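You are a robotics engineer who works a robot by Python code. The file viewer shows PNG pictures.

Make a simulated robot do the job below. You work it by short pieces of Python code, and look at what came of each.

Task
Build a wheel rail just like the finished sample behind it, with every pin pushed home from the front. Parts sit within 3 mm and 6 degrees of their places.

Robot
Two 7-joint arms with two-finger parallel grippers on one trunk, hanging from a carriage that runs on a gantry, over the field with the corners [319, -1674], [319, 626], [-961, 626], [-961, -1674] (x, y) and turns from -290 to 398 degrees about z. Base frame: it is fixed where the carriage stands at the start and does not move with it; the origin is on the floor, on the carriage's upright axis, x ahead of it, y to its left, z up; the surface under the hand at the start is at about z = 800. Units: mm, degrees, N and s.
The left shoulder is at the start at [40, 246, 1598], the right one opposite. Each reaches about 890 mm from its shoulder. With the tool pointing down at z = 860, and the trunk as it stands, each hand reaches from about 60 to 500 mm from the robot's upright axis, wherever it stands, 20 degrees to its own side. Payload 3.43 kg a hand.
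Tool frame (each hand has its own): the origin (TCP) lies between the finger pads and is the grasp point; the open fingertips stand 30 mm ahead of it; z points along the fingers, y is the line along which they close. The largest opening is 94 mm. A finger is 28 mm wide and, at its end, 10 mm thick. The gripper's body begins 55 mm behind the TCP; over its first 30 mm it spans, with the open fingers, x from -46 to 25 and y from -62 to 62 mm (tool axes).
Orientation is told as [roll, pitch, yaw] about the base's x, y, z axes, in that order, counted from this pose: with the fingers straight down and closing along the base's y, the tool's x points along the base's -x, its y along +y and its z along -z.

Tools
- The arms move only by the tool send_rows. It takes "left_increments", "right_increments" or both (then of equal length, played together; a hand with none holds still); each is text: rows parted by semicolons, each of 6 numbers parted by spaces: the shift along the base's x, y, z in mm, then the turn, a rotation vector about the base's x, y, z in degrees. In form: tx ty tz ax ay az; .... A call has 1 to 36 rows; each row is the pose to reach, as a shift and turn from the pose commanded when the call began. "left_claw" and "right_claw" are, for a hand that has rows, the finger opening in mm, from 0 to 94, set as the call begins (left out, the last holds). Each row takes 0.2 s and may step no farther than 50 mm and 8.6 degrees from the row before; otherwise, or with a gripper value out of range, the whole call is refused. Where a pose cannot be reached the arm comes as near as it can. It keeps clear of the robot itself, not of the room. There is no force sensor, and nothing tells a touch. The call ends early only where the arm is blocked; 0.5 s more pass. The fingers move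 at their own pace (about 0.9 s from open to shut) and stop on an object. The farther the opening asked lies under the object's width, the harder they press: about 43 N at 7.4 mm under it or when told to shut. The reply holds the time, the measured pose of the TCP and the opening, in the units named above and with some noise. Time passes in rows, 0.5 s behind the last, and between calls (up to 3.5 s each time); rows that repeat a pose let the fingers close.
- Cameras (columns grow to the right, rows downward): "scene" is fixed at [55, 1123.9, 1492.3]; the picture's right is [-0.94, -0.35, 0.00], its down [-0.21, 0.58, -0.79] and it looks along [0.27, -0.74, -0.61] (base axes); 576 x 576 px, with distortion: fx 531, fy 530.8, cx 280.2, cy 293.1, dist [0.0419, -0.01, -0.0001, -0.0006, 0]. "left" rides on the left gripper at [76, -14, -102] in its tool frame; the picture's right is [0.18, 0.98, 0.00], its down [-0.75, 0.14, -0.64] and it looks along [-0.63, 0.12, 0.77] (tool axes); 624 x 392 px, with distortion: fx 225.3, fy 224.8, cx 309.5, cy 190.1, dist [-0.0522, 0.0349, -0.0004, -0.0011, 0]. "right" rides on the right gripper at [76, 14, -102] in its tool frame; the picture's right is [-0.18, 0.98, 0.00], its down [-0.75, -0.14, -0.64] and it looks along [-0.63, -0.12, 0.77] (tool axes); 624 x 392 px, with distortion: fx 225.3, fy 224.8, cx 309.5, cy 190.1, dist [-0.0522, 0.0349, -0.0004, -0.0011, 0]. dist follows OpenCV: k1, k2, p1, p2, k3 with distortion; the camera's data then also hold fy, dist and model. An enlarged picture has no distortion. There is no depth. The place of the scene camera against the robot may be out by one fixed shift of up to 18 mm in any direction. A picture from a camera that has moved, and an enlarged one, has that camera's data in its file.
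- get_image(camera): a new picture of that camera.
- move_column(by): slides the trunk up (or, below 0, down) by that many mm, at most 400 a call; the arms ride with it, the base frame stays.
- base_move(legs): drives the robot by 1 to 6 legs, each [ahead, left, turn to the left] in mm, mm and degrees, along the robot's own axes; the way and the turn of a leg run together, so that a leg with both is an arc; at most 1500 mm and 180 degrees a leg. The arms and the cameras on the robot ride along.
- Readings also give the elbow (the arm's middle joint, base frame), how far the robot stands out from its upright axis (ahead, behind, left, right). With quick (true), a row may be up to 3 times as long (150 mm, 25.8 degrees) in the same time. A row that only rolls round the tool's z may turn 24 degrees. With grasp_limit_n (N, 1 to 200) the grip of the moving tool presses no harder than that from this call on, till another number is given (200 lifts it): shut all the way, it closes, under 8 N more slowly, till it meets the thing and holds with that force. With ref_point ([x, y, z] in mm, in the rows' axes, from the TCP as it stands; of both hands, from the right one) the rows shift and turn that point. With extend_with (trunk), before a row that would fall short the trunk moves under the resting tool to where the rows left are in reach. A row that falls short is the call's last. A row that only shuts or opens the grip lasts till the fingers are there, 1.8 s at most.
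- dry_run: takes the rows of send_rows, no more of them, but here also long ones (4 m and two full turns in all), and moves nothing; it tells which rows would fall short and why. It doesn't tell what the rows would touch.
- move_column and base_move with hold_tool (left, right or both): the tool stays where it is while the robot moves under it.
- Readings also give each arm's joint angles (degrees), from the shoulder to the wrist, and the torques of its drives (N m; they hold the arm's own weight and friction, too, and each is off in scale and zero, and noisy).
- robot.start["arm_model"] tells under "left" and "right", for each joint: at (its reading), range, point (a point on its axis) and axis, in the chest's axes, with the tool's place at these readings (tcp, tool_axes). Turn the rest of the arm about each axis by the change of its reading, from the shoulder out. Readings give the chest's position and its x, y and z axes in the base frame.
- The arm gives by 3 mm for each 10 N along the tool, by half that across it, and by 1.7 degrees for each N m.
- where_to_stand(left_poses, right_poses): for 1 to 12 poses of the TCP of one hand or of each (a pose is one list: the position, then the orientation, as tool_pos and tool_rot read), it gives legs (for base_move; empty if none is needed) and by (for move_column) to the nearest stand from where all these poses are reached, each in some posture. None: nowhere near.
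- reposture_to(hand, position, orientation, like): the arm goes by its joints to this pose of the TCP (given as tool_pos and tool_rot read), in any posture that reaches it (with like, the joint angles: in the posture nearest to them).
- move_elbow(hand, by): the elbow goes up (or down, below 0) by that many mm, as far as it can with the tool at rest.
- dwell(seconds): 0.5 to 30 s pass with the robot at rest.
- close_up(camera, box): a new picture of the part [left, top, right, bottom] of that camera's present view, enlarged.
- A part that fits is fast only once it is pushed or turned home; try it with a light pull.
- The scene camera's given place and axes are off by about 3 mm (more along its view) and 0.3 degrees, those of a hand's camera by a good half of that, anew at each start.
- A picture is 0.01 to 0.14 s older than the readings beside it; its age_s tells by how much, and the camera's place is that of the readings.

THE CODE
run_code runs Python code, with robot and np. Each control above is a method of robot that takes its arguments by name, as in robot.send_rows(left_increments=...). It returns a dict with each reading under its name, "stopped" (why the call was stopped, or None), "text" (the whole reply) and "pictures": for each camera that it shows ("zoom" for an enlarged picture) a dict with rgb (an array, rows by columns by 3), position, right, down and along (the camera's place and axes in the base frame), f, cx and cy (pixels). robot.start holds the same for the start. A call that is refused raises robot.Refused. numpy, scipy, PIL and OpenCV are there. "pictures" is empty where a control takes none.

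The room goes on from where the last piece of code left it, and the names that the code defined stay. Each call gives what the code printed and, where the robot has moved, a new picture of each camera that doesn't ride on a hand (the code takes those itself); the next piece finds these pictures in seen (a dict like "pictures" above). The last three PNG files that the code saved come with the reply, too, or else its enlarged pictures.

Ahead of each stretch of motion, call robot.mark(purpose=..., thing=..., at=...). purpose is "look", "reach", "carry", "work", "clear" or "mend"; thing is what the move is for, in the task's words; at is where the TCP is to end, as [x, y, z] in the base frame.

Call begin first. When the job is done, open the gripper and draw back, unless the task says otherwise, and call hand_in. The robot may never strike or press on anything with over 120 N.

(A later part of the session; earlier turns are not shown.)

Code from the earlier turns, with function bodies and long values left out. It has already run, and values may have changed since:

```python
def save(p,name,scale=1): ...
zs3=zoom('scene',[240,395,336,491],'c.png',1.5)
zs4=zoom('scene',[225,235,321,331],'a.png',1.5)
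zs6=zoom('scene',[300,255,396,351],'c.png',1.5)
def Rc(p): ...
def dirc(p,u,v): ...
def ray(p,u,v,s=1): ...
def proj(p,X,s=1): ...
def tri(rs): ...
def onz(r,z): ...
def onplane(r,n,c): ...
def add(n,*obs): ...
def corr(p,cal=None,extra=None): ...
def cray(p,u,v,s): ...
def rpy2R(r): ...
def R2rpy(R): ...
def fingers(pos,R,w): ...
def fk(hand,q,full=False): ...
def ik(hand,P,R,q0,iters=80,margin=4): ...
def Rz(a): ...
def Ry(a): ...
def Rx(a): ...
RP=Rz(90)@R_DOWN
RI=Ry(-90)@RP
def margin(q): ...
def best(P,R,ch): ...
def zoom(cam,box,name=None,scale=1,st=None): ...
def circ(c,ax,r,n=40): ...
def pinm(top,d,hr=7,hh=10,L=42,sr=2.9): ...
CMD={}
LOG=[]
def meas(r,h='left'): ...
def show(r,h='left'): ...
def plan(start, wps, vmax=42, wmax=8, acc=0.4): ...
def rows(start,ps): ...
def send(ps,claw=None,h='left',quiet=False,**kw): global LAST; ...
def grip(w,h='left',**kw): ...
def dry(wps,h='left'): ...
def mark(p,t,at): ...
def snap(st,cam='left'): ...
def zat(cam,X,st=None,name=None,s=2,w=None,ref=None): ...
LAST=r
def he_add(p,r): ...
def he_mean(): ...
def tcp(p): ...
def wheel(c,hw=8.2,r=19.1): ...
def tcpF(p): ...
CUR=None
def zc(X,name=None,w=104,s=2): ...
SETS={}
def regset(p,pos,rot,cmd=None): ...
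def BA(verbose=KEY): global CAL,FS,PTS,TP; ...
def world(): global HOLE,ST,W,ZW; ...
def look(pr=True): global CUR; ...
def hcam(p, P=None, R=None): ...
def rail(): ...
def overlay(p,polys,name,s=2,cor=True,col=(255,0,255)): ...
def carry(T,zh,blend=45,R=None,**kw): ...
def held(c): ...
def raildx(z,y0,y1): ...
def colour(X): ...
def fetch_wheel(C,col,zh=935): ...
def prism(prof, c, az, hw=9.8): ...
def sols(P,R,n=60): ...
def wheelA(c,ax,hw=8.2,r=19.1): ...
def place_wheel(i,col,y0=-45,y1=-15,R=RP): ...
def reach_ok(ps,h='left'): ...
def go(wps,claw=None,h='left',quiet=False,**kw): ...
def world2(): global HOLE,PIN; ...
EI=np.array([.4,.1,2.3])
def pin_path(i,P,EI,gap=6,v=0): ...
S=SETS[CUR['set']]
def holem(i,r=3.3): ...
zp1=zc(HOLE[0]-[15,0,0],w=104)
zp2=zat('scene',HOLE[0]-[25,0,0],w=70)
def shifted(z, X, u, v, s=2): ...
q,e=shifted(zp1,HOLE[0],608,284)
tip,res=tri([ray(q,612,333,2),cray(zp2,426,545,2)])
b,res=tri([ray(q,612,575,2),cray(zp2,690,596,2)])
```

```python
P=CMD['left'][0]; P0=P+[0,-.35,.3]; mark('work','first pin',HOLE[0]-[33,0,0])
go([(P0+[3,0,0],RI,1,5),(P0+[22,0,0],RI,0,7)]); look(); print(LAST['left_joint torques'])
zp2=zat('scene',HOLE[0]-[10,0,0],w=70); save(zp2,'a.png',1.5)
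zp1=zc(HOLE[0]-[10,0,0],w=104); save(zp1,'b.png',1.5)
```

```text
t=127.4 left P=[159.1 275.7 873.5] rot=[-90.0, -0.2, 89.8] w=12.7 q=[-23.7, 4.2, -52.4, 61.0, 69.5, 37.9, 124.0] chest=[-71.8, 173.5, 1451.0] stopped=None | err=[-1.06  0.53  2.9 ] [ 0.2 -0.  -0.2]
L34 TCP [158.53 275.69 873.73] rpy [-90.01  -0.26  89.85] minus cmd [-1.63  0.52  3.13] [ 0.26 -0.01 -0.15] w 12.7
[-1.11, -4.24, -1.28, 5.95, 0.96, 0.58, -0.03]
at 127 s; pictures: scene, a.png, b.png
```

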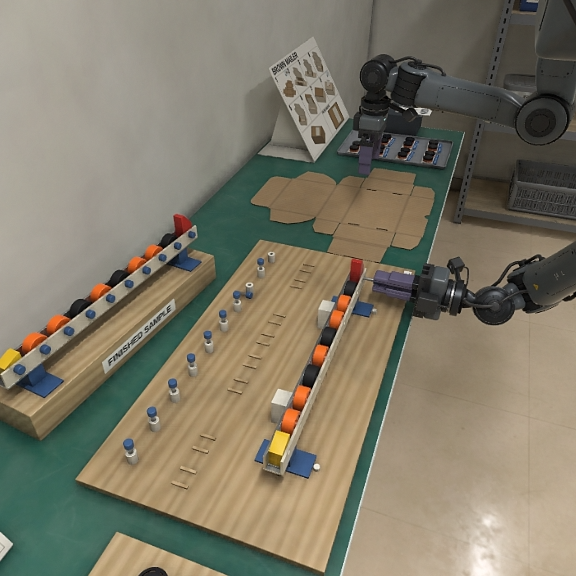

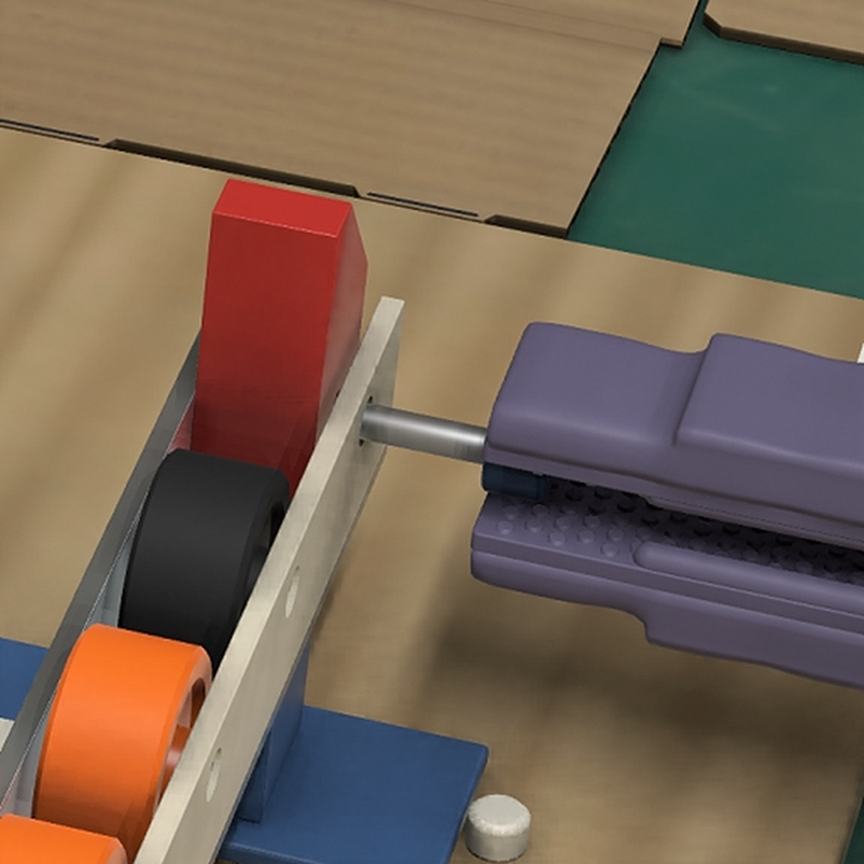

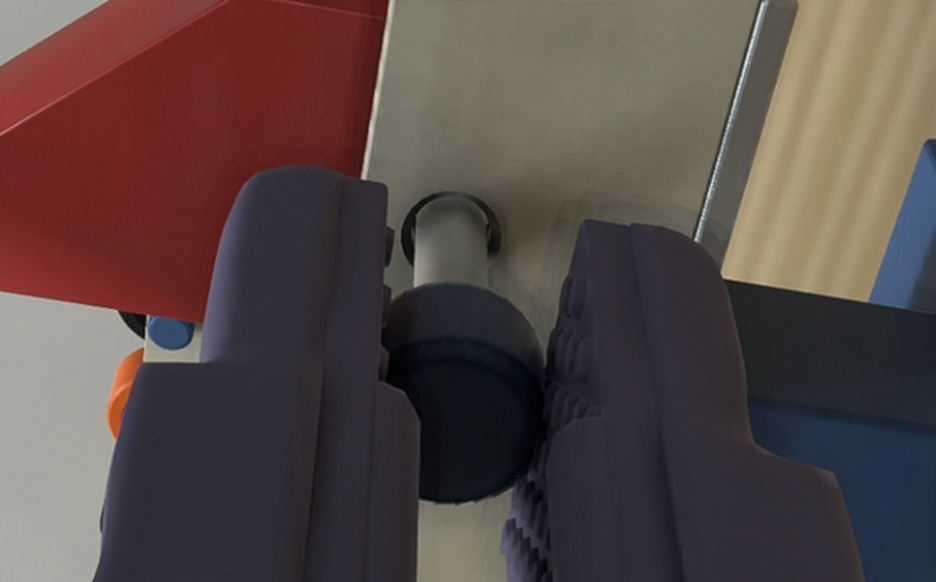

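```python
go([([183.5,P0[1],P0[2]],RI,0,7)]); look(); print(LAST['left_joint torques'])
zp2=zat('scene',HOLE[0]-[0,0,0],w=70); save(zp2,'a.png',1.5)
zp1=zc(HOLE[0]-[5,0,0],w=104); save(zp1,'b.png',1.5)
```

```text
t=128.7 left P=[179.1 274.6 873.3] rot=[-90.1, -0.2, 89.9] w=12.7 q=[-21.8, 4.3, -52.0, 61.4, 67.7, 36.4, 122.9] chest=[-73.0, 173.6, 1450.7] stopped=None | err=[-4.4  -0.57  2.7 ] [ 0.2 -0.1 -0.1]
L35 TCP [179.14 274.78 873.92] rpy [-90.13  -0.31  89.94] minus cmd [-4.36 -0.39  3.33] [ 0.31 -0.13 -0.06] w 12.7
[2.02, -3.81, -0.53, 7.07, 0.4, 0.27, -0.02]
at 129 s; pictures: scene, a.png, b.png
```

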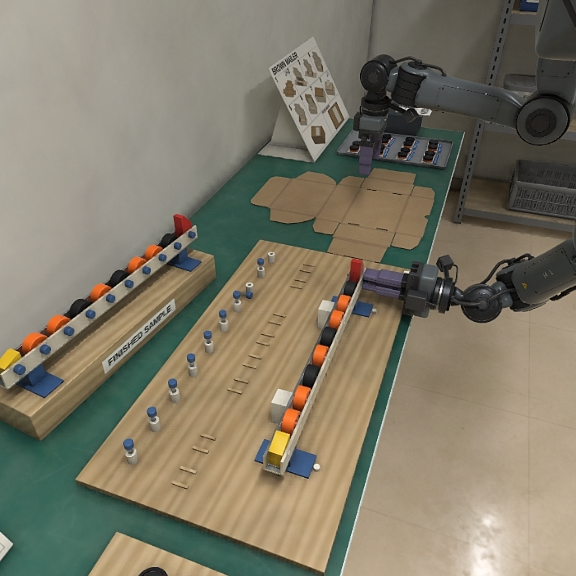

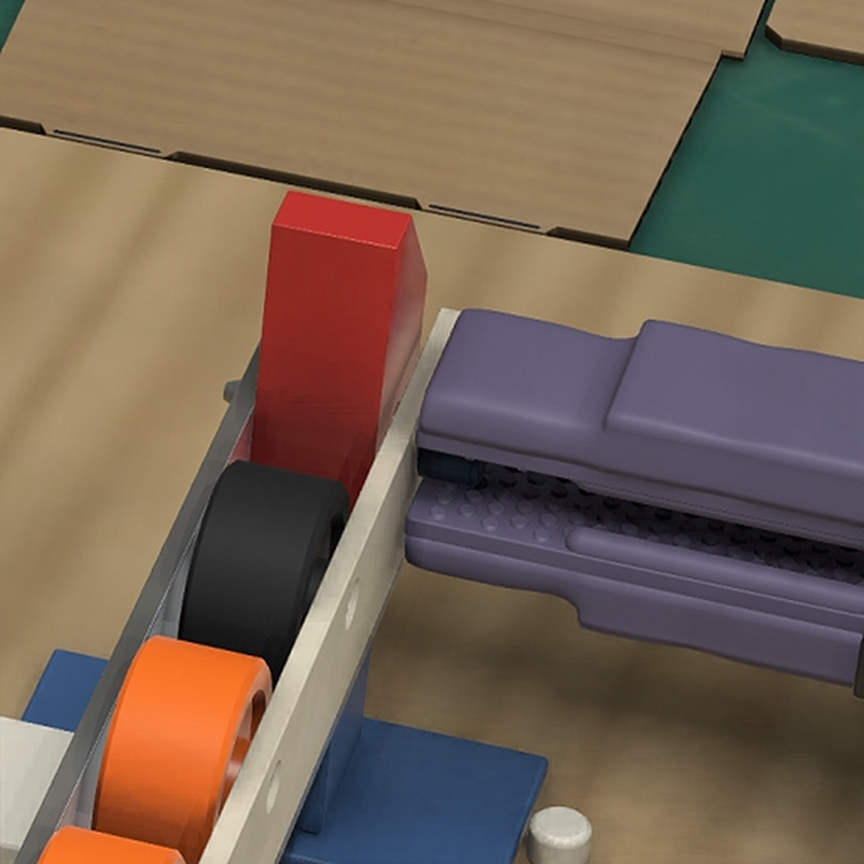

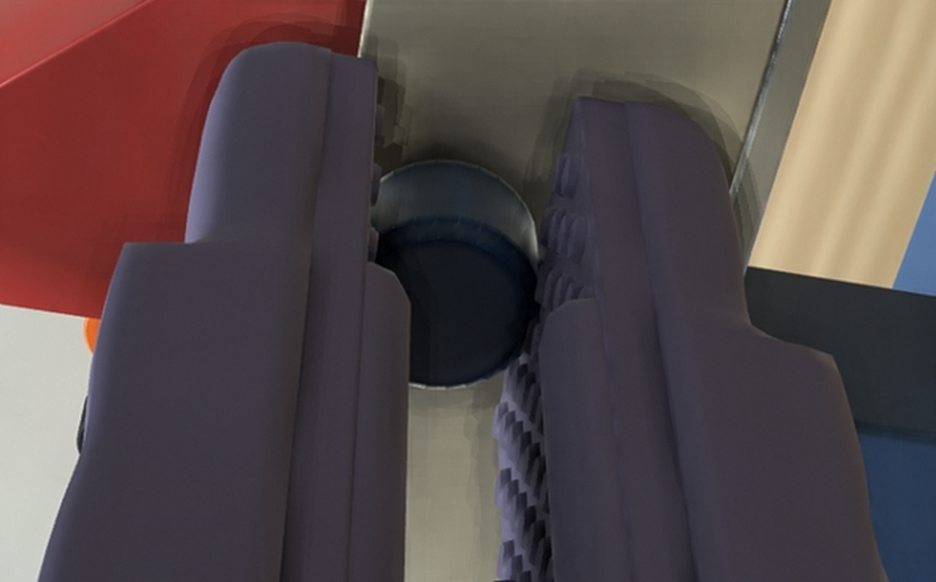

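```python
zA=zat('scene',HOLE[0]+[15,0,0],w=48)
go([([175.5,P0[1],P0[2]],RI,0,5)]); look(); print(LAST['left_joint torques'])
zB=zat('scene',HOLE[0]+[15,0,0],w=48)
save(np.hstack([zA['rgb'],zB['rgb']]),'a.png',1.5)
zp1=zc(HOLE[0]-[5,0,0],w=104); save(zp1,'b.png',1.5)
```

```text
t=129.3 left P=[179.  274.6 873.4] rot=[-90.0, -0.1, 89.9] w=12.7 q=[-22.2, 4.5, -52.0, 61.7, 67.6, 36.4, 122.7] chest=[-71.1, 174.9, 1451.4] stopped=None | err=[ 3.5  -0.57  2.8 ] [ 0.1 -0.  -0.1]
L36 TCP [178.83 275.75 873.41] rpy [-90.04  -0.19  89.91] minus cmd [3.33 0.58 2.81] [ 0.19 -0.04 -0.09] w 12.7
[-4.15, -3.41, -2.03, 5.71, 1.4, 1.12, 0.08]
at 129 s; pictures: scene, a.png, b.png
```

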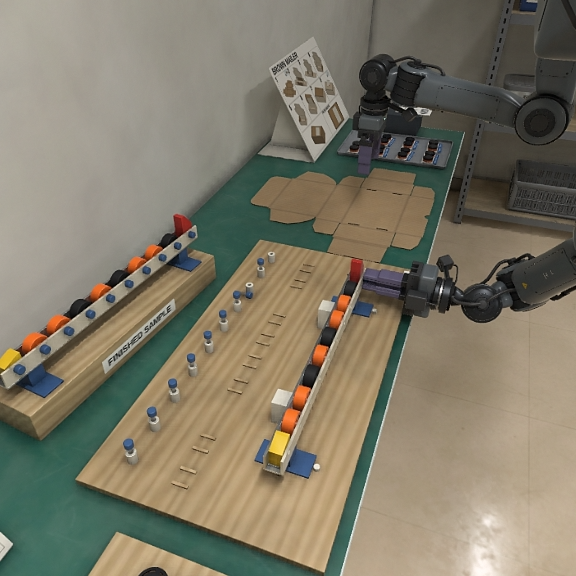

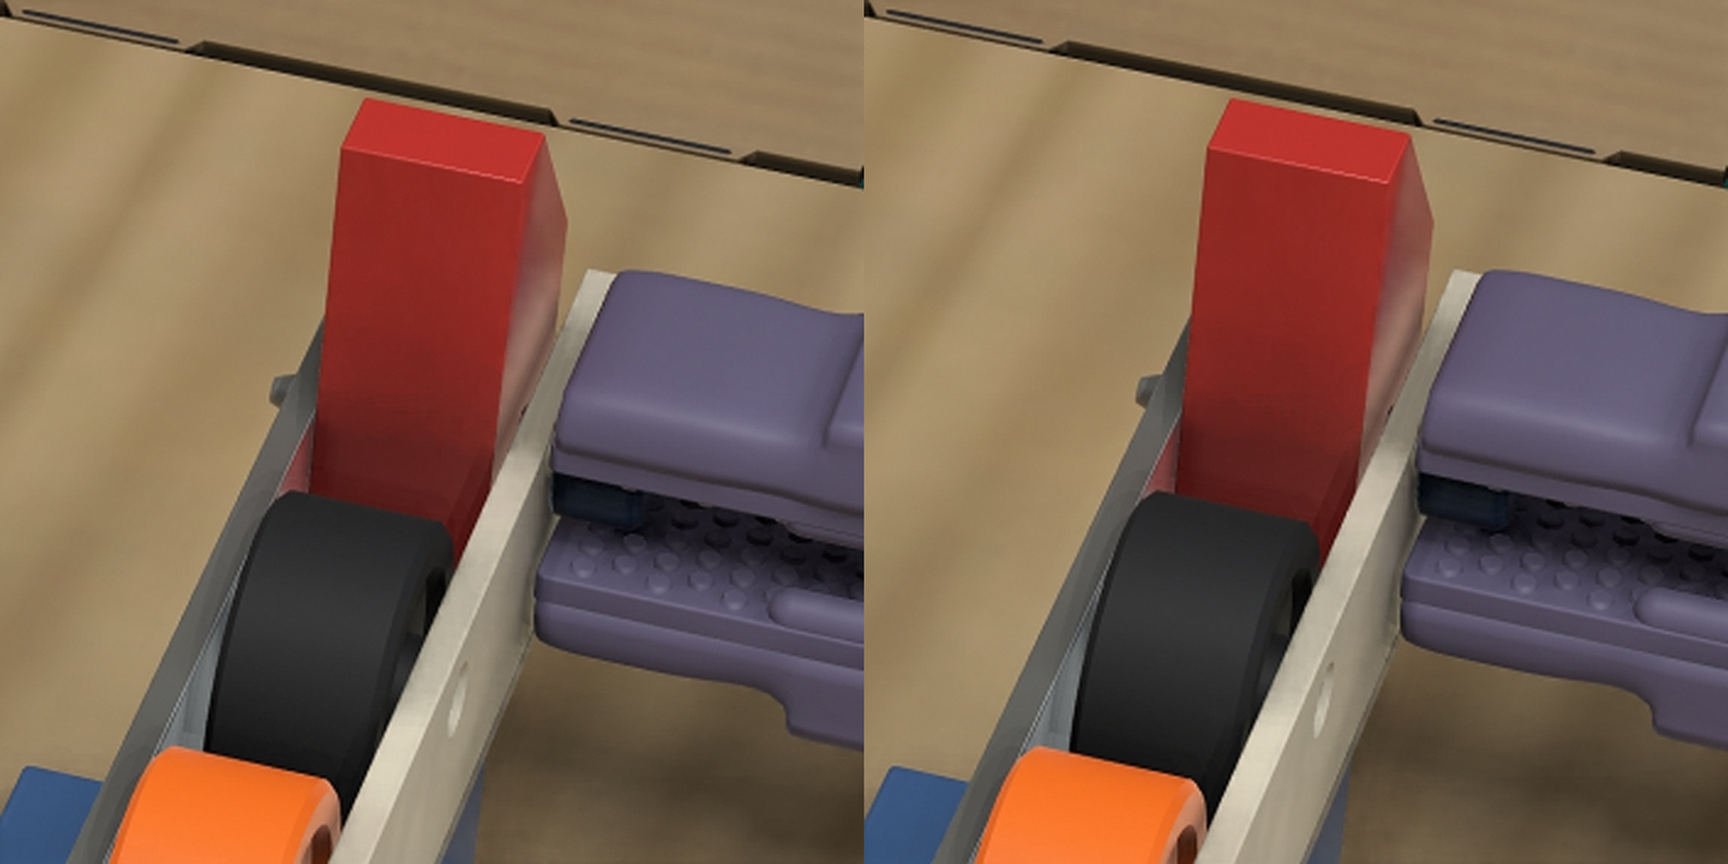

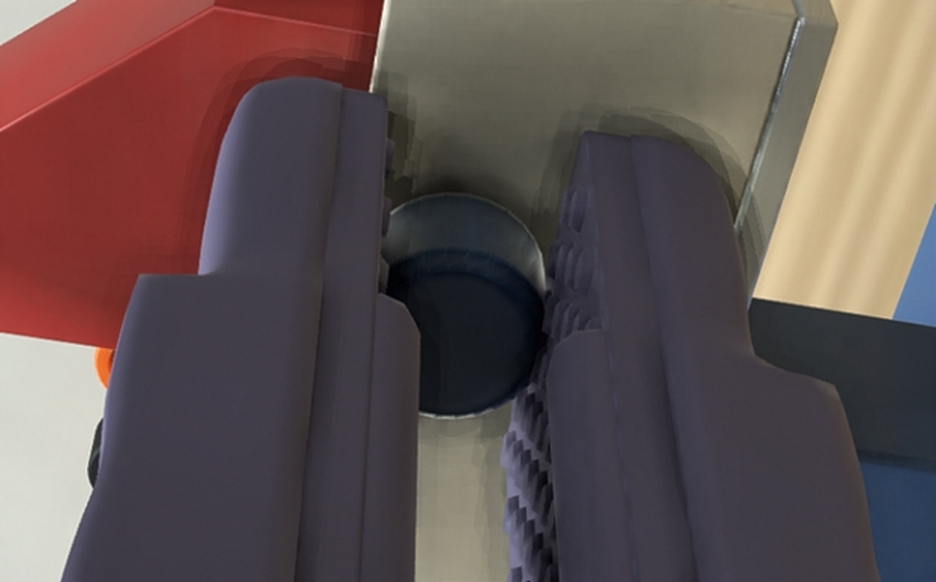

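```python
print('tip',onplane(cray(zA,271,389,1.5),[0,1,0],HOLE[0]),onplane(cray(zA,271,389,1.5),[0,0,1],HOLE[0]))
print('corner',onz(cray(zA,588,269,1.5),ZW),PTS['fw1i'],PTS['bw1o'])
overlay(zB,pinm(HOLE[0]-[10,0,0],[1,0,0])+rail(),'a.png',2)
# sample: head end to wall
n=np.array([np.cos(np.radians(-7.5)),np.sin(np.radians(-7.5)),0]); d=PTS['sp1']-PTS['sp0']; n=np.array([d[1],-d[0],0])/np.linalg.norm(d[:2]); print(np.linalg.norm(d),(PTS['sfw1o']-PTS['sp0'])@n)
for c,r_ in LOG[-5:]: print(c[0],r_['left_tool_pos'],r_['left_joint torques'],r_['left_joint angles'])
```

```text
tip [243.17 275.62 873.06] [243.3  274.98 872.6 ]
corner [213.82 251.42 880.65] [213.11 251.6  880.7 ] [238.24 251.58 880.63]
48.17964989037541 9.800707854923282
[433.89 203.57 875.59] [434.2, 203.6, 878.4] [15.81, -7.5, -0.33, 9.23, 0.05, 0.02, 0.02] [20.6, -10.7, -23.3, 58.8, 7.9, -81.6, 107.4]
[138.16 275.52 870.3 ] [140.4, 275.8, 873.4] [-4.14, -3.49, -2.12, 5.65, 1.37, 0.82, 0.03] [-24.2, 4.1, -55.1, 58.7, 74.1, 37.6, 127.4]
[160.16 275.17 870.6 ] [159.1, 275.7, 873.5] [-1.11, -4.24, -1.28, 5.95, 0.96, 0.58, -0.03] [-23.7, 4.2, -52.4, 61.0, 69.5, 37.9, 124.0]
[183.5  275.17 870.6 ] [179.1, 274.6, 873.3] [2.02, -3.81, -0.53, 7.07, 0.4, 0.27, -0.02] [-21.8, 4.3, -52.0, 61.4, 67.7, 36.4, 122.9]
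[175.5  275.17 870.6 ] [179.0, 274.6, 873.4] [-4.15, -3.41, -2.03, 5.71, 1.4, 1.12, 0.08] [-22.2, 4.5, -52.0, 61.7, 67.6, 36.4, 122.7]
at 129 s; pictures: a.png
```

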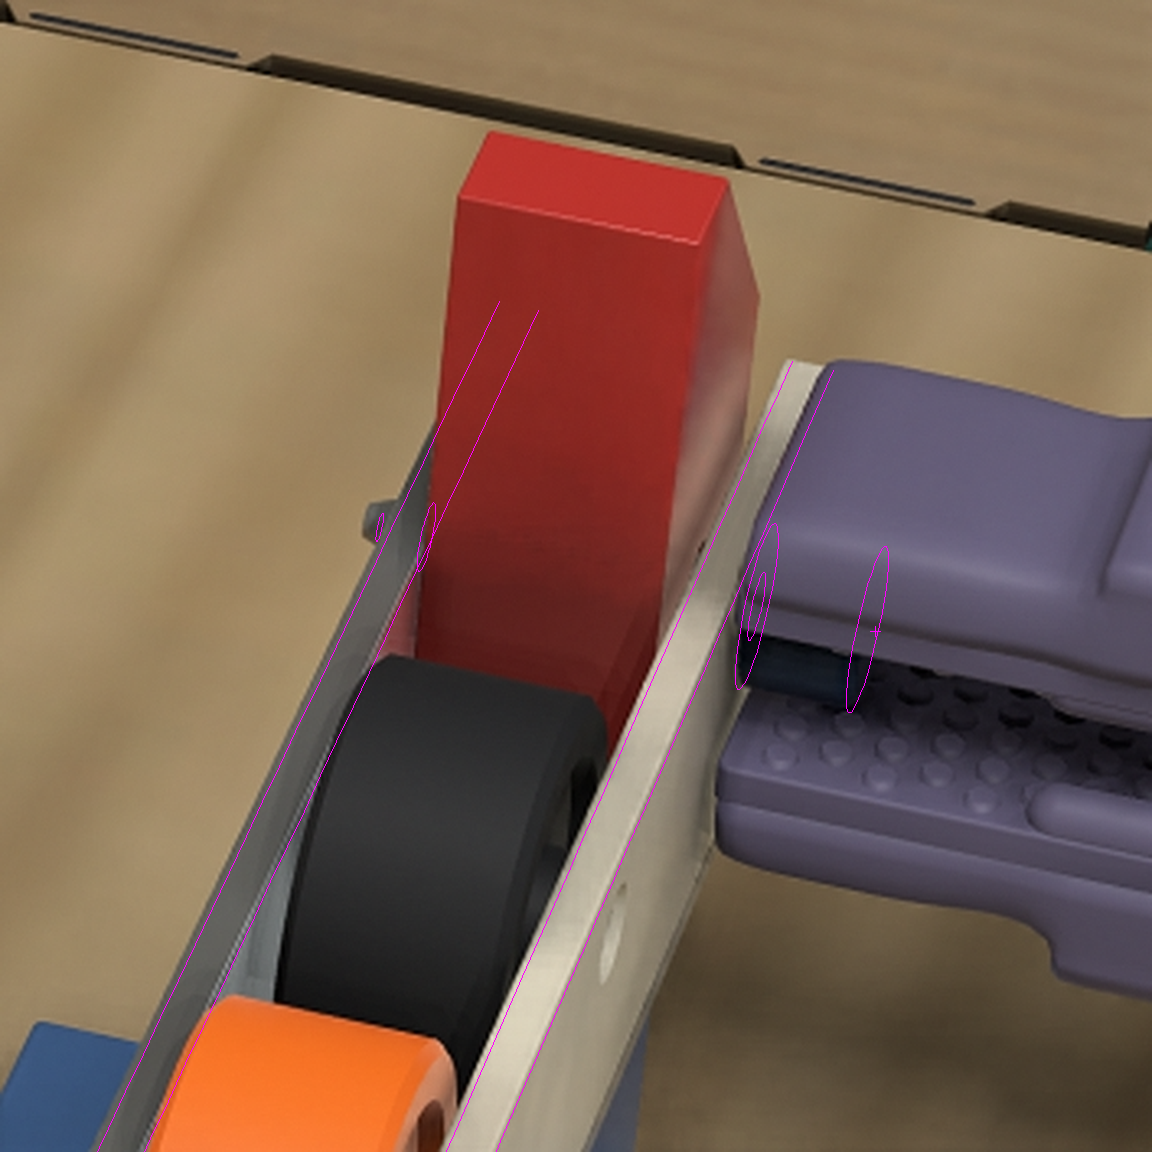

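```python
def force(r1,r0):
    q=np.array(r1['left_joint angles']); p,R,pts,axs=fk('left',q,True); J=np.cross(axs,p-pts)/1000
    dt=np.array(r1['left_joint torques'])-np.array(r0['left_joint torques']); F,res,*_=np.linalg.lstsq(J,dt,rcond=None); return F,dt-J@F
for i,(c,r_) in enumerate(LOG):
    if abs(r_['time']-45.9)<.05: j=i
print(force(LOG[j][1],LOG[j+2][1]), LOG[j][1]['left_joint torques'],LOG[j+2][1]['left_joint torques'])
print('push vs mid',force(LOG[-2][1],LOG[-3][1])); print('pull vs mid',force(LOG[-1][1],LOG[-3][1])); print('pull vs hover',force(LOG[-1][1],LOG[-4][1]))
```

```text
(array([ 11.68,   6.82, -41.32]), array([ 0.  , -0.13,  0.1 ,  0.04,  0.04,  0.11,  0.05])) [-0.21, 1.41, 0.05, -2.28, -0.2, 2.5, 0.1] [4.33, 3.72, 0.46, 9.29, 0.09, 0.01, 0.05]
push vs mid (array([ 5.85,  0.02, -1.31]), array([ 0.03,  0.56, -0.35,  0.4 , -0.4 , -0.09,  0.01]))
pull vs mid (array([-6.51,  1.51,  3.43]), array([-0.  ,  0.25, -0.07,  0.14, -0.28,  0.14,  0.11]))
pull vs hover (array([-0.26,  0.26,  0.65]), array([ 0.01,  0.03,  0.05, -0.06, -0.1 ,  0.22,  0.05]))
at 129 s; pictures: none, as the robot has not moved
```

```python
go([([171.5,P0[1],P0[2]],RI,0,5)]); print(force(LAST,LOG[-5][1]))
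zC=zat('scene',HOLE[0]+[15,0,0],w=48)
save(np.hstack([zB['rgb'],zC['rgb']]),'a.png',1.5)
```

```text
t=130.1 left P=[177.6 274.4 872.6] rot=[-90.2, -0.2, 89.8] w=12.7 q=[-22.4, 4.3, -51.8, 61.5, 67.7, 36.8, 123.0] chest=[-70.6, 175.0, 1451.5] stopped=None | err=[ 6.1  -0.77  2.  ] [ 0.2 -0.2 -0.2]
(array([-3.48, -0.3 , -0.8 ]), array([ 0.04, -0.24,  0.17, -0.33,  0.17,  0.28,  0.03]))
at 130 s; pictures: scene, a.png
```

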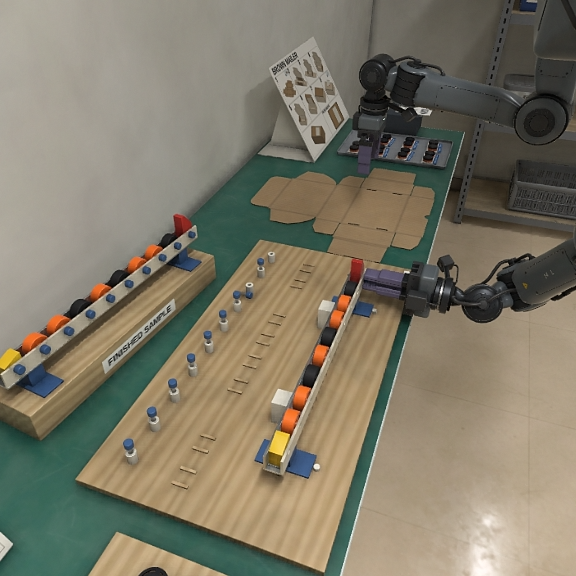

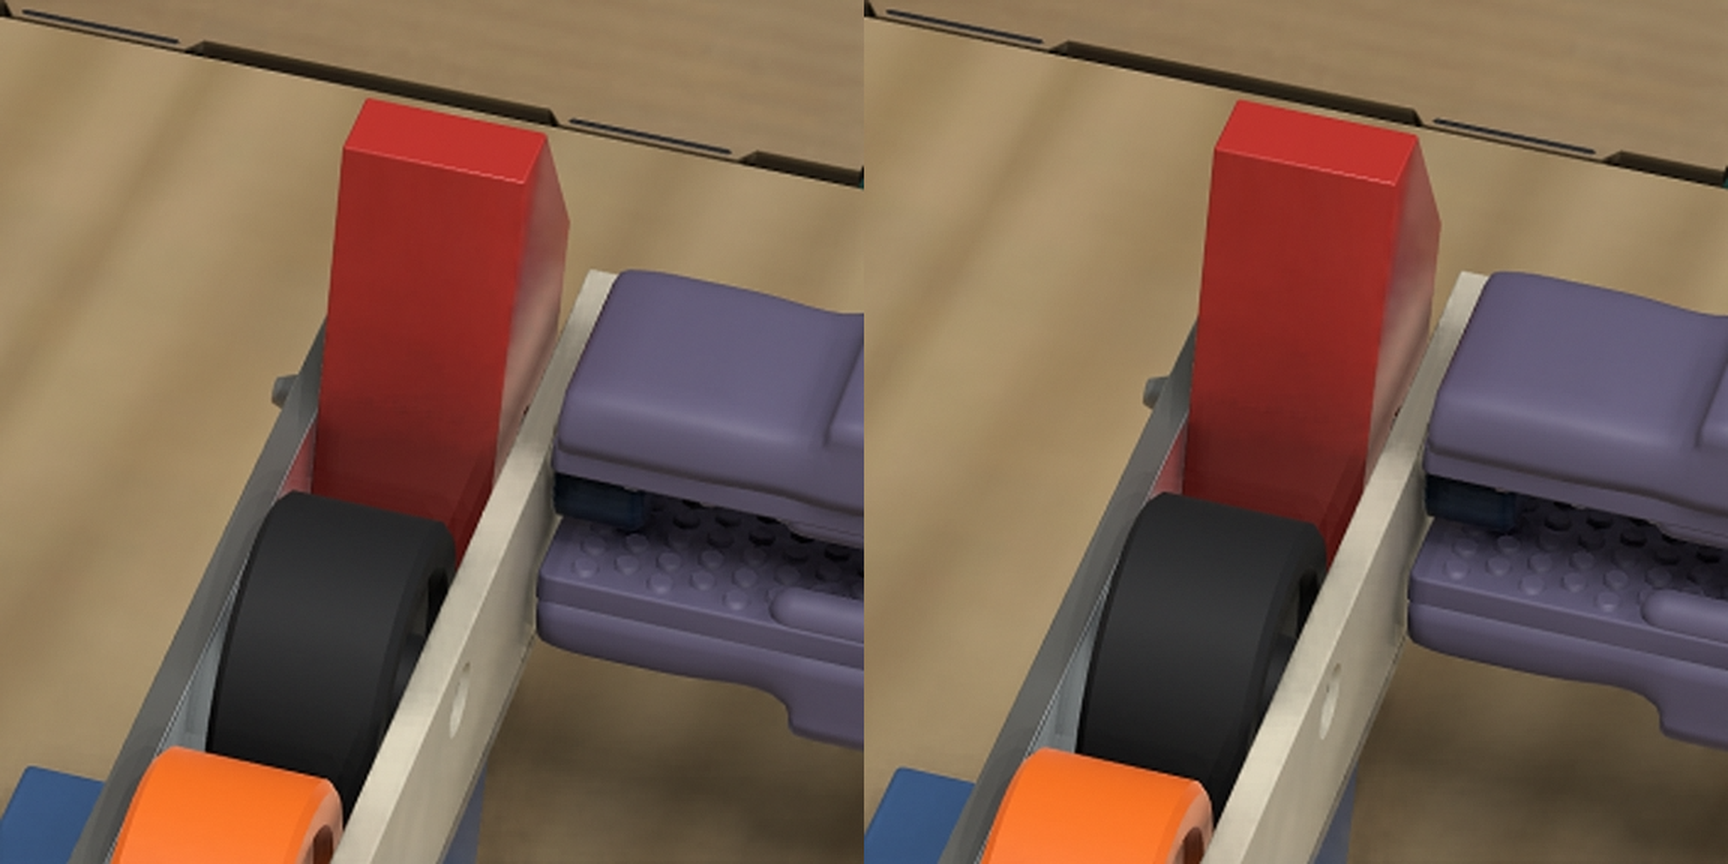

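```python
def first_ok(cands):
    for w in cands:
        ok,t=reach_ok(plan(CMD['left'],w))
        if ok: return w
        print('variant not in reach:',t[:150])
    raise RuntimeError('no path')
def release(name):
    P=CMD['left'][0]; mark('clear',name,[158,P[1],P[2]+2]); grip(26,quiet=True)
def back_path(T,v,RT=RP):
    P=CMD['left'][0]; y=P[1]; up=10 if y<345 else 0; ym=lambda t: y+(T[1]-y)*t
    mid={1:[([205,ym(.1),940+up],Ry(-78)@RP,30),([330,ym(.55),945+up],Ry(-45)@RP,40)],
         2:[([215,ym(.1),942+up],Ry(-85)@RP,30),([350,ym(.6),940+up],Ry(-58)@RP,40)],
         0:[([195,ym(.1),945+up],Ry(-68)@RP,30),([300,ym(.5),950+up],Ry(-35)@RP,40)]}[v]
    return [([156,y,P[2]],RI,5,14),([152,y,915+up],RI,22)]+mid+[([T[0],T[1],T[2]+36],RT,20),(T+[0,0,13],RT,4,22),(T,RT,0,10)]
def isblue(X):
    z=zat('scene',X); u,v=proj(corr(z),X)[0].round().astype(int); c=z['rgb'][v-3:v+4,u-3:u+4].reshape(-1,3).mean(0); return c[2]>1.25*c[0],c
def fetch_pin(k,name):
    T=np.array([PIN[k][0]-.3,PIN[k][1]+.3,876.2]); mark('reach',name,PIN[k]+[0,0,22.5])
    go(first_ok([back_path(T,v) for v in(1,2,0)]),quiet=True); look()
    z=zc(PIN[k],w=104); overlay(z,pinm(PIN[k],[0,0,-1])[:1],'c.png',1)
    u,v=proj(hcam(z),PIN[k])[0].round().astype(int); c=z['rgb'][v-8:v+9,u-8:u+9].reshape(-1,3).mean(0); print('head colour',c)
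    if c[2]<1.15*c[0]: raise RuntimeError('pin not there')
    r=grip(0,grasp_limit_n=200,quiet=True)
    if abs(r['left_width']-12.7)>1: raise RuntimeError('odd width %s'%r['left_width'])
def bring_pin(i,name):
    global zp1,zp2
    mark('carry',name,HOLE[i]-[70,0,0])
    go(first_ok([pin_path(i,CMD['left'][0],EI,v=v) for v in(1,2,0)])); look(); S=SETS[CUR['set']]
    zp1=zc(HOLE[i]-[8,0,0],w=80); overlay(zp1,[[HOLE[i]],[held([0,0,64.5])]],'a.png',1.5)
    zp2=zat('scene',HOLE[i]-[15,0,0],w=60); overlay(zp2,[[HOLE[i]],[held([0,0,64.5])]],'b.png',1.5)
EI=np.array([1.2,0,2.1])
release('first pin'); fetch_pin(1,'second pin'); bring_pin(1,'second pin')
```

```text
L37 TCP [434.69 265.6  878.94] rpy [-0.2   0.15 90.1 ] minus cmd [0.72 0.11 2.74] [-0.15 -0.2   0.1 ] w 26.7
head colour [ 73.08  86.38 107.3 ]
t=140.6 left P=[138.3 323.6 874.3] rot=[-90.0, -0.1, 90.1] w=12.3 q=[-30.4, 8.2, -43.7, 67.7, 62.3, 43.0, 122.1] chest=[-71.8, 173.3, 1450.6] stopped=None | err=[ 0.91 -0.02  3.8 ] [0.1 0.  0.1]
L38 TCP [138.22 323.71 874.  ] rpy [-90.06  -0.14  90.13] minus cmd [0.83 0.09 3.5 ] [ 0.14 -0.06  0.13] w 12.3
at 141 s; pictures: scene, c.png, a.png, b.png
```

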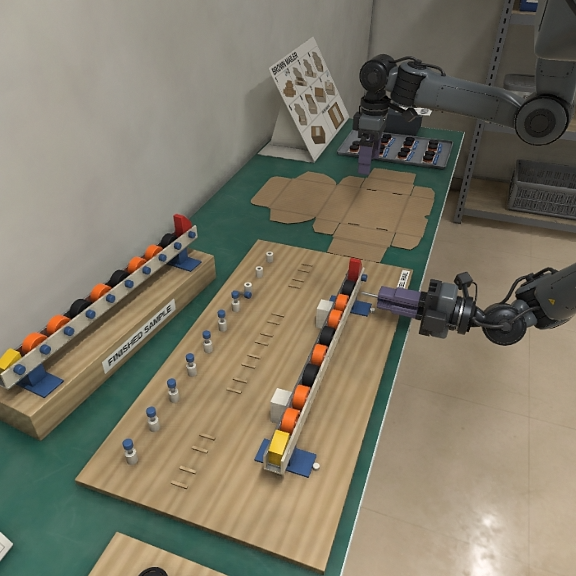

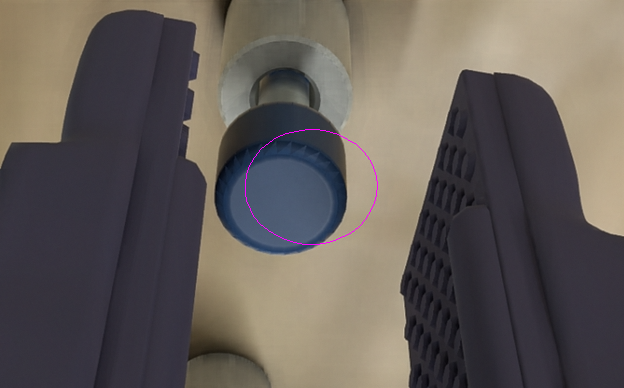

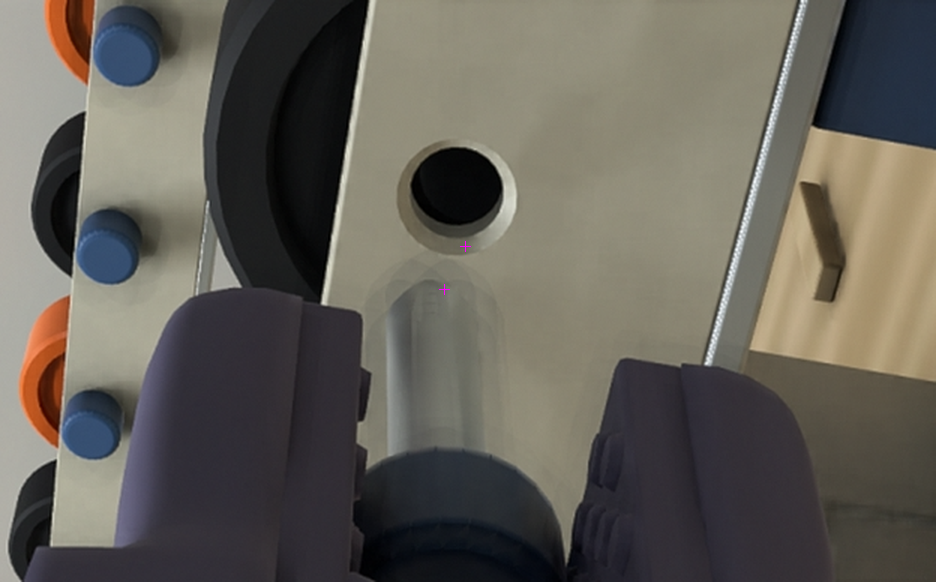

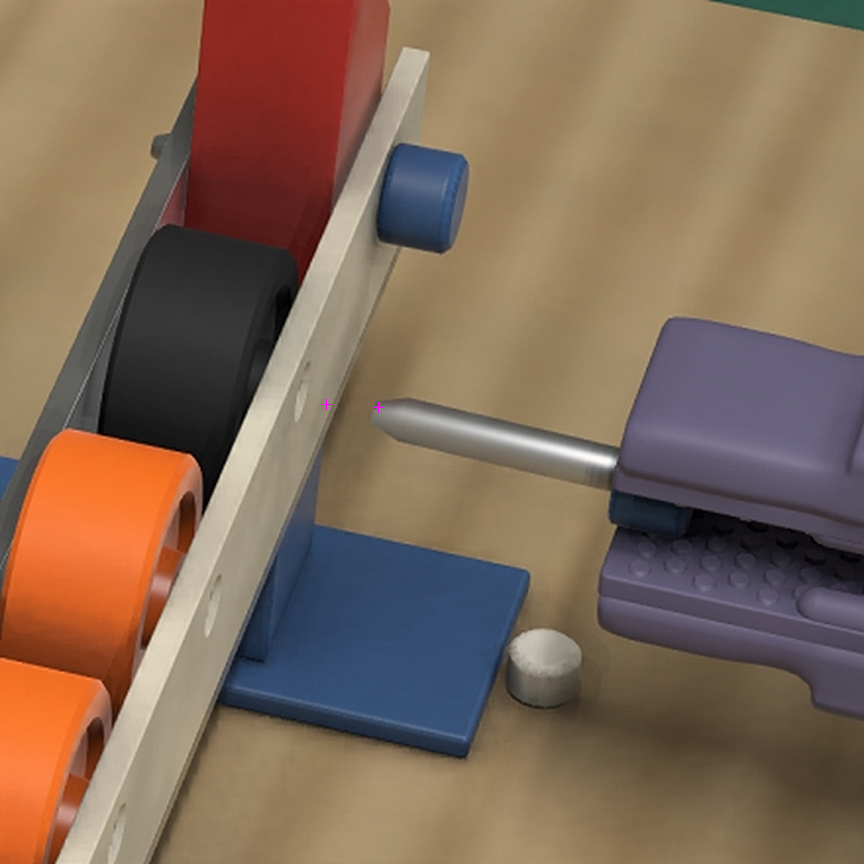

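```python
a=zoom('scene',[340,235,436,331]); b=zoom('scene',[240,395,336,491]); c=zoom('scene',[225,235,321,331])
def diff(p,q): 
    A=p['rgb'].astype(float).mean(2); B=q['rgb'].astype(float).mean(2); return np.dstack([A,B,B]).astype(np.uint8)
a2=zoom('scene',[300,255,396,351])
save(np.hstack([diff(zs6,a2),diff(zs3,b),diff(zs4,c)]),'a.png',1.1)
save(b,'b.png',1.5); save(c,'c.png',1.5); zn6,zn3,zn4=a2,b,c
# clearance of the lower finger over the red stop on the way back
st0=(np.array([171.5,275.17,870.6]),RI); sv=CMD['left']; CMD['left']=st0; ps=plan(st0,back_path(np.array([434,265.5,876.2]),1)); CMD['left']=sv
for Pp,Rr in ps[:12]: print(Pp,Pp+Rr@[0,23,30],Pp+Rr@[0,30,5])
```

```text
[163.85 275.17 870.6 ] [193.85 275.17 847.6 ] [168.85 275.17 840.6 ]
[155.4  275.17 878.76] [185.4  275.17 855.76] [160.4  275.17 848.76]
[153.51 275.17 905.02] [183.51 275.17 882.02] [158.51 275.17 875.02]
[169.82 274.84 933.34] [198.14 274.84 908.3 ] [172.71 274.84 903.06]
[206.73 274.04 947.38] [232.   274.04 919.27] [206.14 274.04 916.97]
[230.1  273.33 950.93] [251.57 273.33 919.81] [225.63 273.33 920.85]
[256.62 272.41 952.06] [273.72 272.41 918.35] [248.15 272.41 922.85]
[285.81 271.39 953.23] [298.23 271.39 917.53] [273.5  271.39 925.42]
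[313.41 270.41 952.88] [320.94 270.41 915.83] [297.49 270.41 926.97]
[336.67 269.53 949.32] [339.16 269.53 911.6 ] [317.41 269.53 925.78]
[355.84 268.76 943.96] [353.25 268.76 906.25] [333.6  268.76 923.22]
[374.27 268.   936.78] [366.65 268.   899.75] [349.45 268.   919.2 ]
at 141 s; pictures: a.png, b.png, c.png
```

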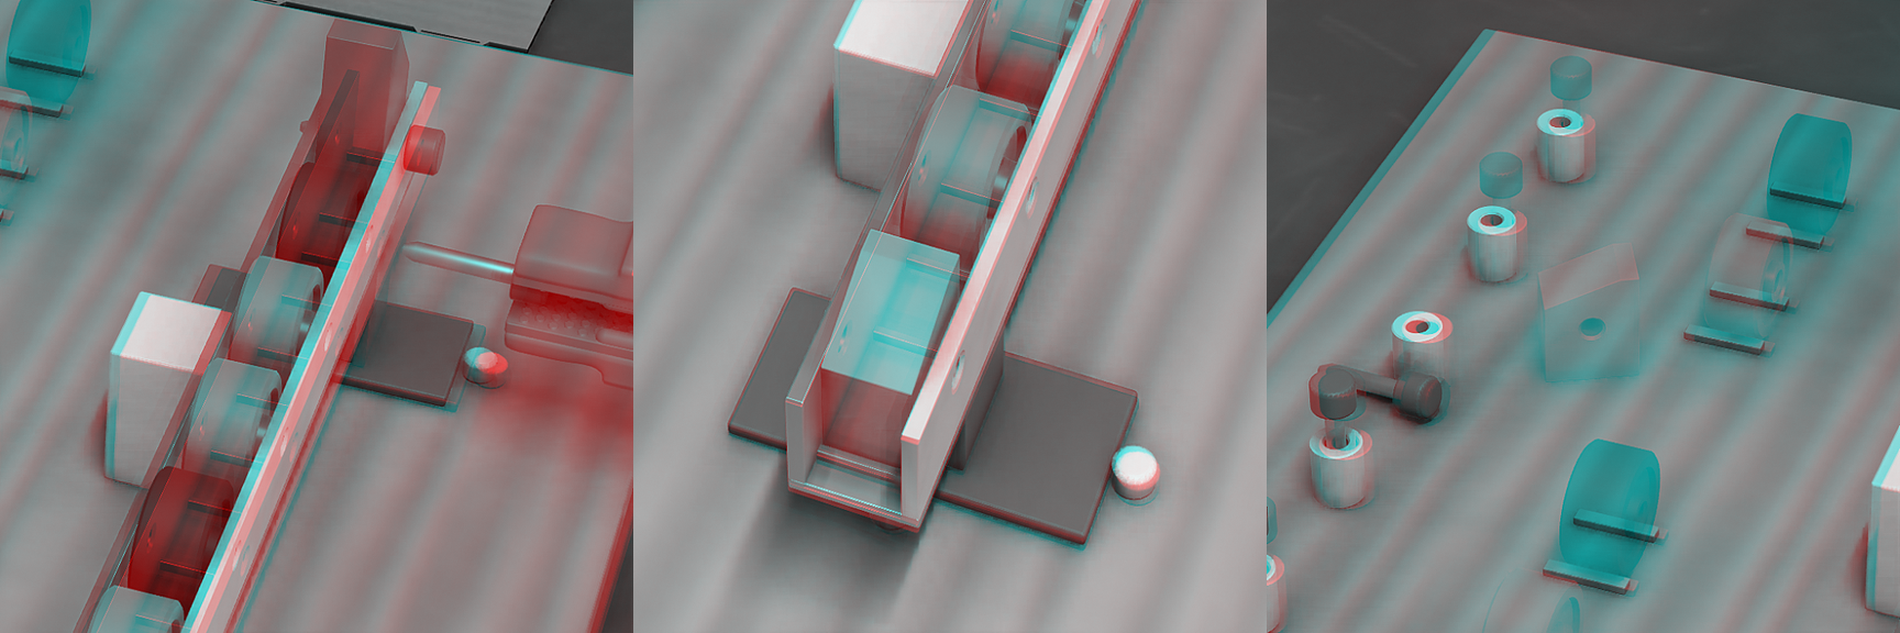

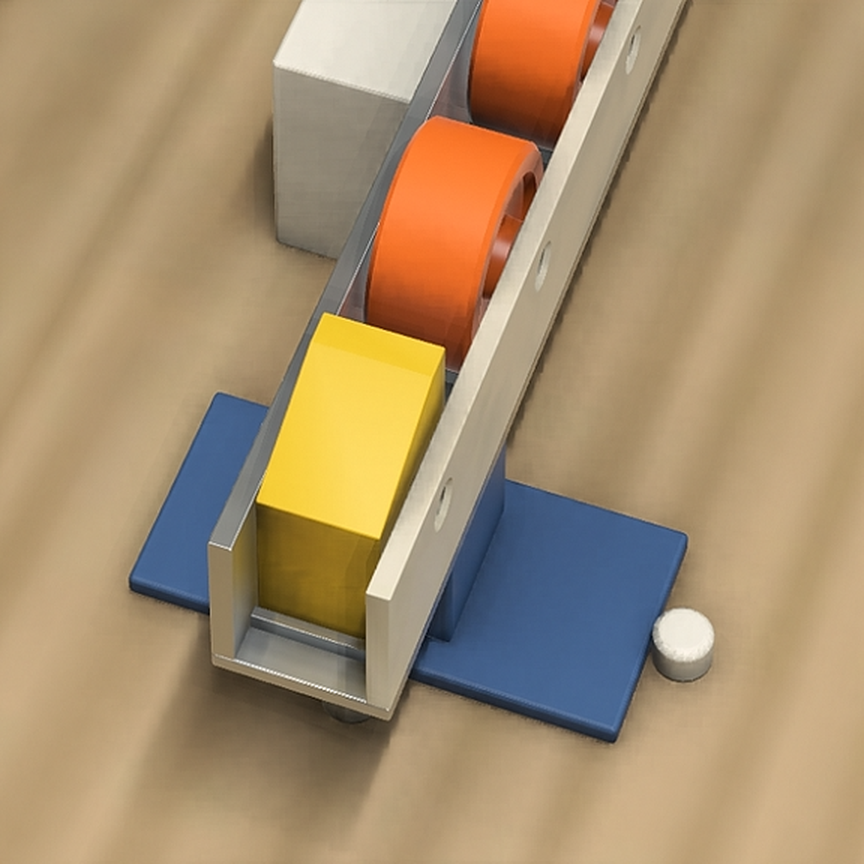

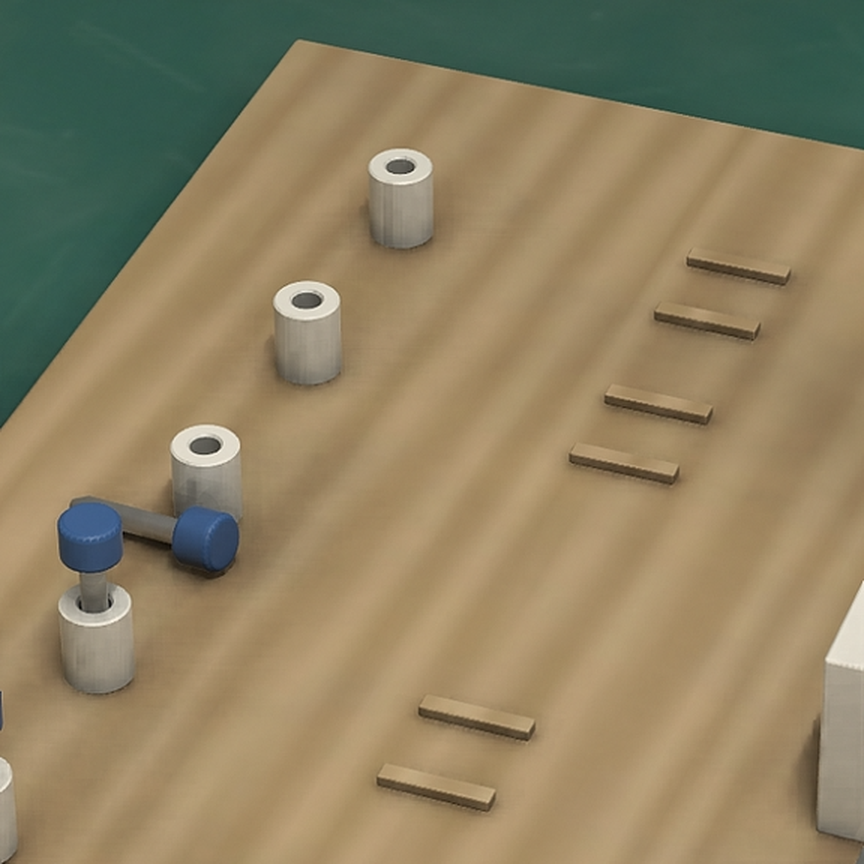

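```python
def rigid2(A,B):
    A,B=np.array(A)[:,:2],np.array(B)[:,:2]; a,b=A.mean(0),B.mean(0); H=(A-a).T@(B-b); th=np.arctan2(H[0,1]-H[1,0],H[0,0]+H[1,1]); R=Rz(np.degrees(th)); t=np.r_[b,0]-R@np.r_[a,0]
    print('turn',np.degrees(th),'res',(np.c_[A,np.zeros(len(A))]@R.T+t)[:,:2]-B); return R,t
def pair(n,po,uo,vo,so,pn,un,vn,sn): z=PTS[n][2]; a=onz(cray(po,uo,vo,so),z); b=onz(cray(pn,un,vn,sn),z); print(n,b-a); return a,b
pr=[pair('fw2o',zs3,387,606,1.5,zn3,388,599,1.5),pair('bw2o',zs3,207,546,1.5,zn3,209,541,1.5),pair('fw1o',zs6,601,120,1.5,zp2,430,52,1.5),pair('fw1i',zs6,585,117,1.5,zp2,404,47,1.5)]
RRl,tRl=rigid2(*zip(*pr))
z9=zoom('scene',[105,375,201,471]); save(z9,'a.png',1.5)
pb=[pair('sock',zs4,219,446,1.5,zn4,205,446,1.5),pair('peg2',zs3,688,643,1.5,zn3,683,633,1.5),pair('pin3',zs4,102,524,1.5,zn4,89,522,1.5)]
RB,tB=rigid2(*zip(*pb))
HOLE0=[h.copy() for h in HOLE]; PIN0={k:v.copy() for k,v in PIN.items()}; PTS0=dict(PTS)
HOLE=[RRl@h+tRl for h in HOLE0]; PIN={k:RB@v+tB for k,v in PIN0.items()}
for k in('fw1o','fw2o','fw1i','fw2i','bw1i','bw2i','bw1o','bw2o'): PTS[k]=RRl@PTS0[k]+tRl
print(HOLE[1],HOLE[9],PIN[3],PIN[9])
overlay(z9,sum([pinm(PIN[k],[0,0,-1])[:1] for k in(7,8,9)],[]),'a.png',1.5)
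overlay(zp2,holem(1,4.3)+holem(2,4.3)+rail(),'b.png',1.5)
q,e=shifted(zp1,HOLE[1],457,196,1.5); print('hand shift',e)
tip,res=tri([ray(q,438,303,1.5),cray(zp2,376,414,1.5)]); print('tip',tip,res,'hole-tip',HOLE[1]-tip)
b,res=tri([ray(q,436,548,1.5),cray(zp2,612,466,1.5)]); print('base',b,res,tip-b)
```

```text
fw2o [ 0.28 -1.18  0.  ]
bw2o [ 0.05 -0.92  0.  ]
fw1o [ 4.24 -1.15  0.  ]
fw1i [ 4.32 -1.18  0.  ]
turn 0.4911347833090086 res [[-0.12 -0.  ]
 [ 0.12 -0.02]
 [ 0.04 -0.02]
 [-0.04  0.04]]
sock [3.01 1.13 0.  ]
peg2 [ 1.32 -1.49  0.  ]
pin3 [2.94 0.34 0.  ]
turn 0.3676070995231818 res [[ 0.3  -0.58]
 [-0.27  0.38]
 [-0.03  0.2 ]]
[213.26 322.45 872.6 ] [210.23 706.44 872.6 ] [437.15 389.74 856.59] [434.64 761.78 856.58]
hand shift [-0.33  0.63 -0.95]
tip [202.57 325.35 873.64] [0.37522355941239527, 0.37522355941250707] hole-tip [10.69 -2.9  -1.04]
base [170.88 325.66 873.67] [0.4888675093679667, 0.4888675093679481] [31.69 -0.31 -0.03]
at 141 s; pictures: a.png, b.png
```

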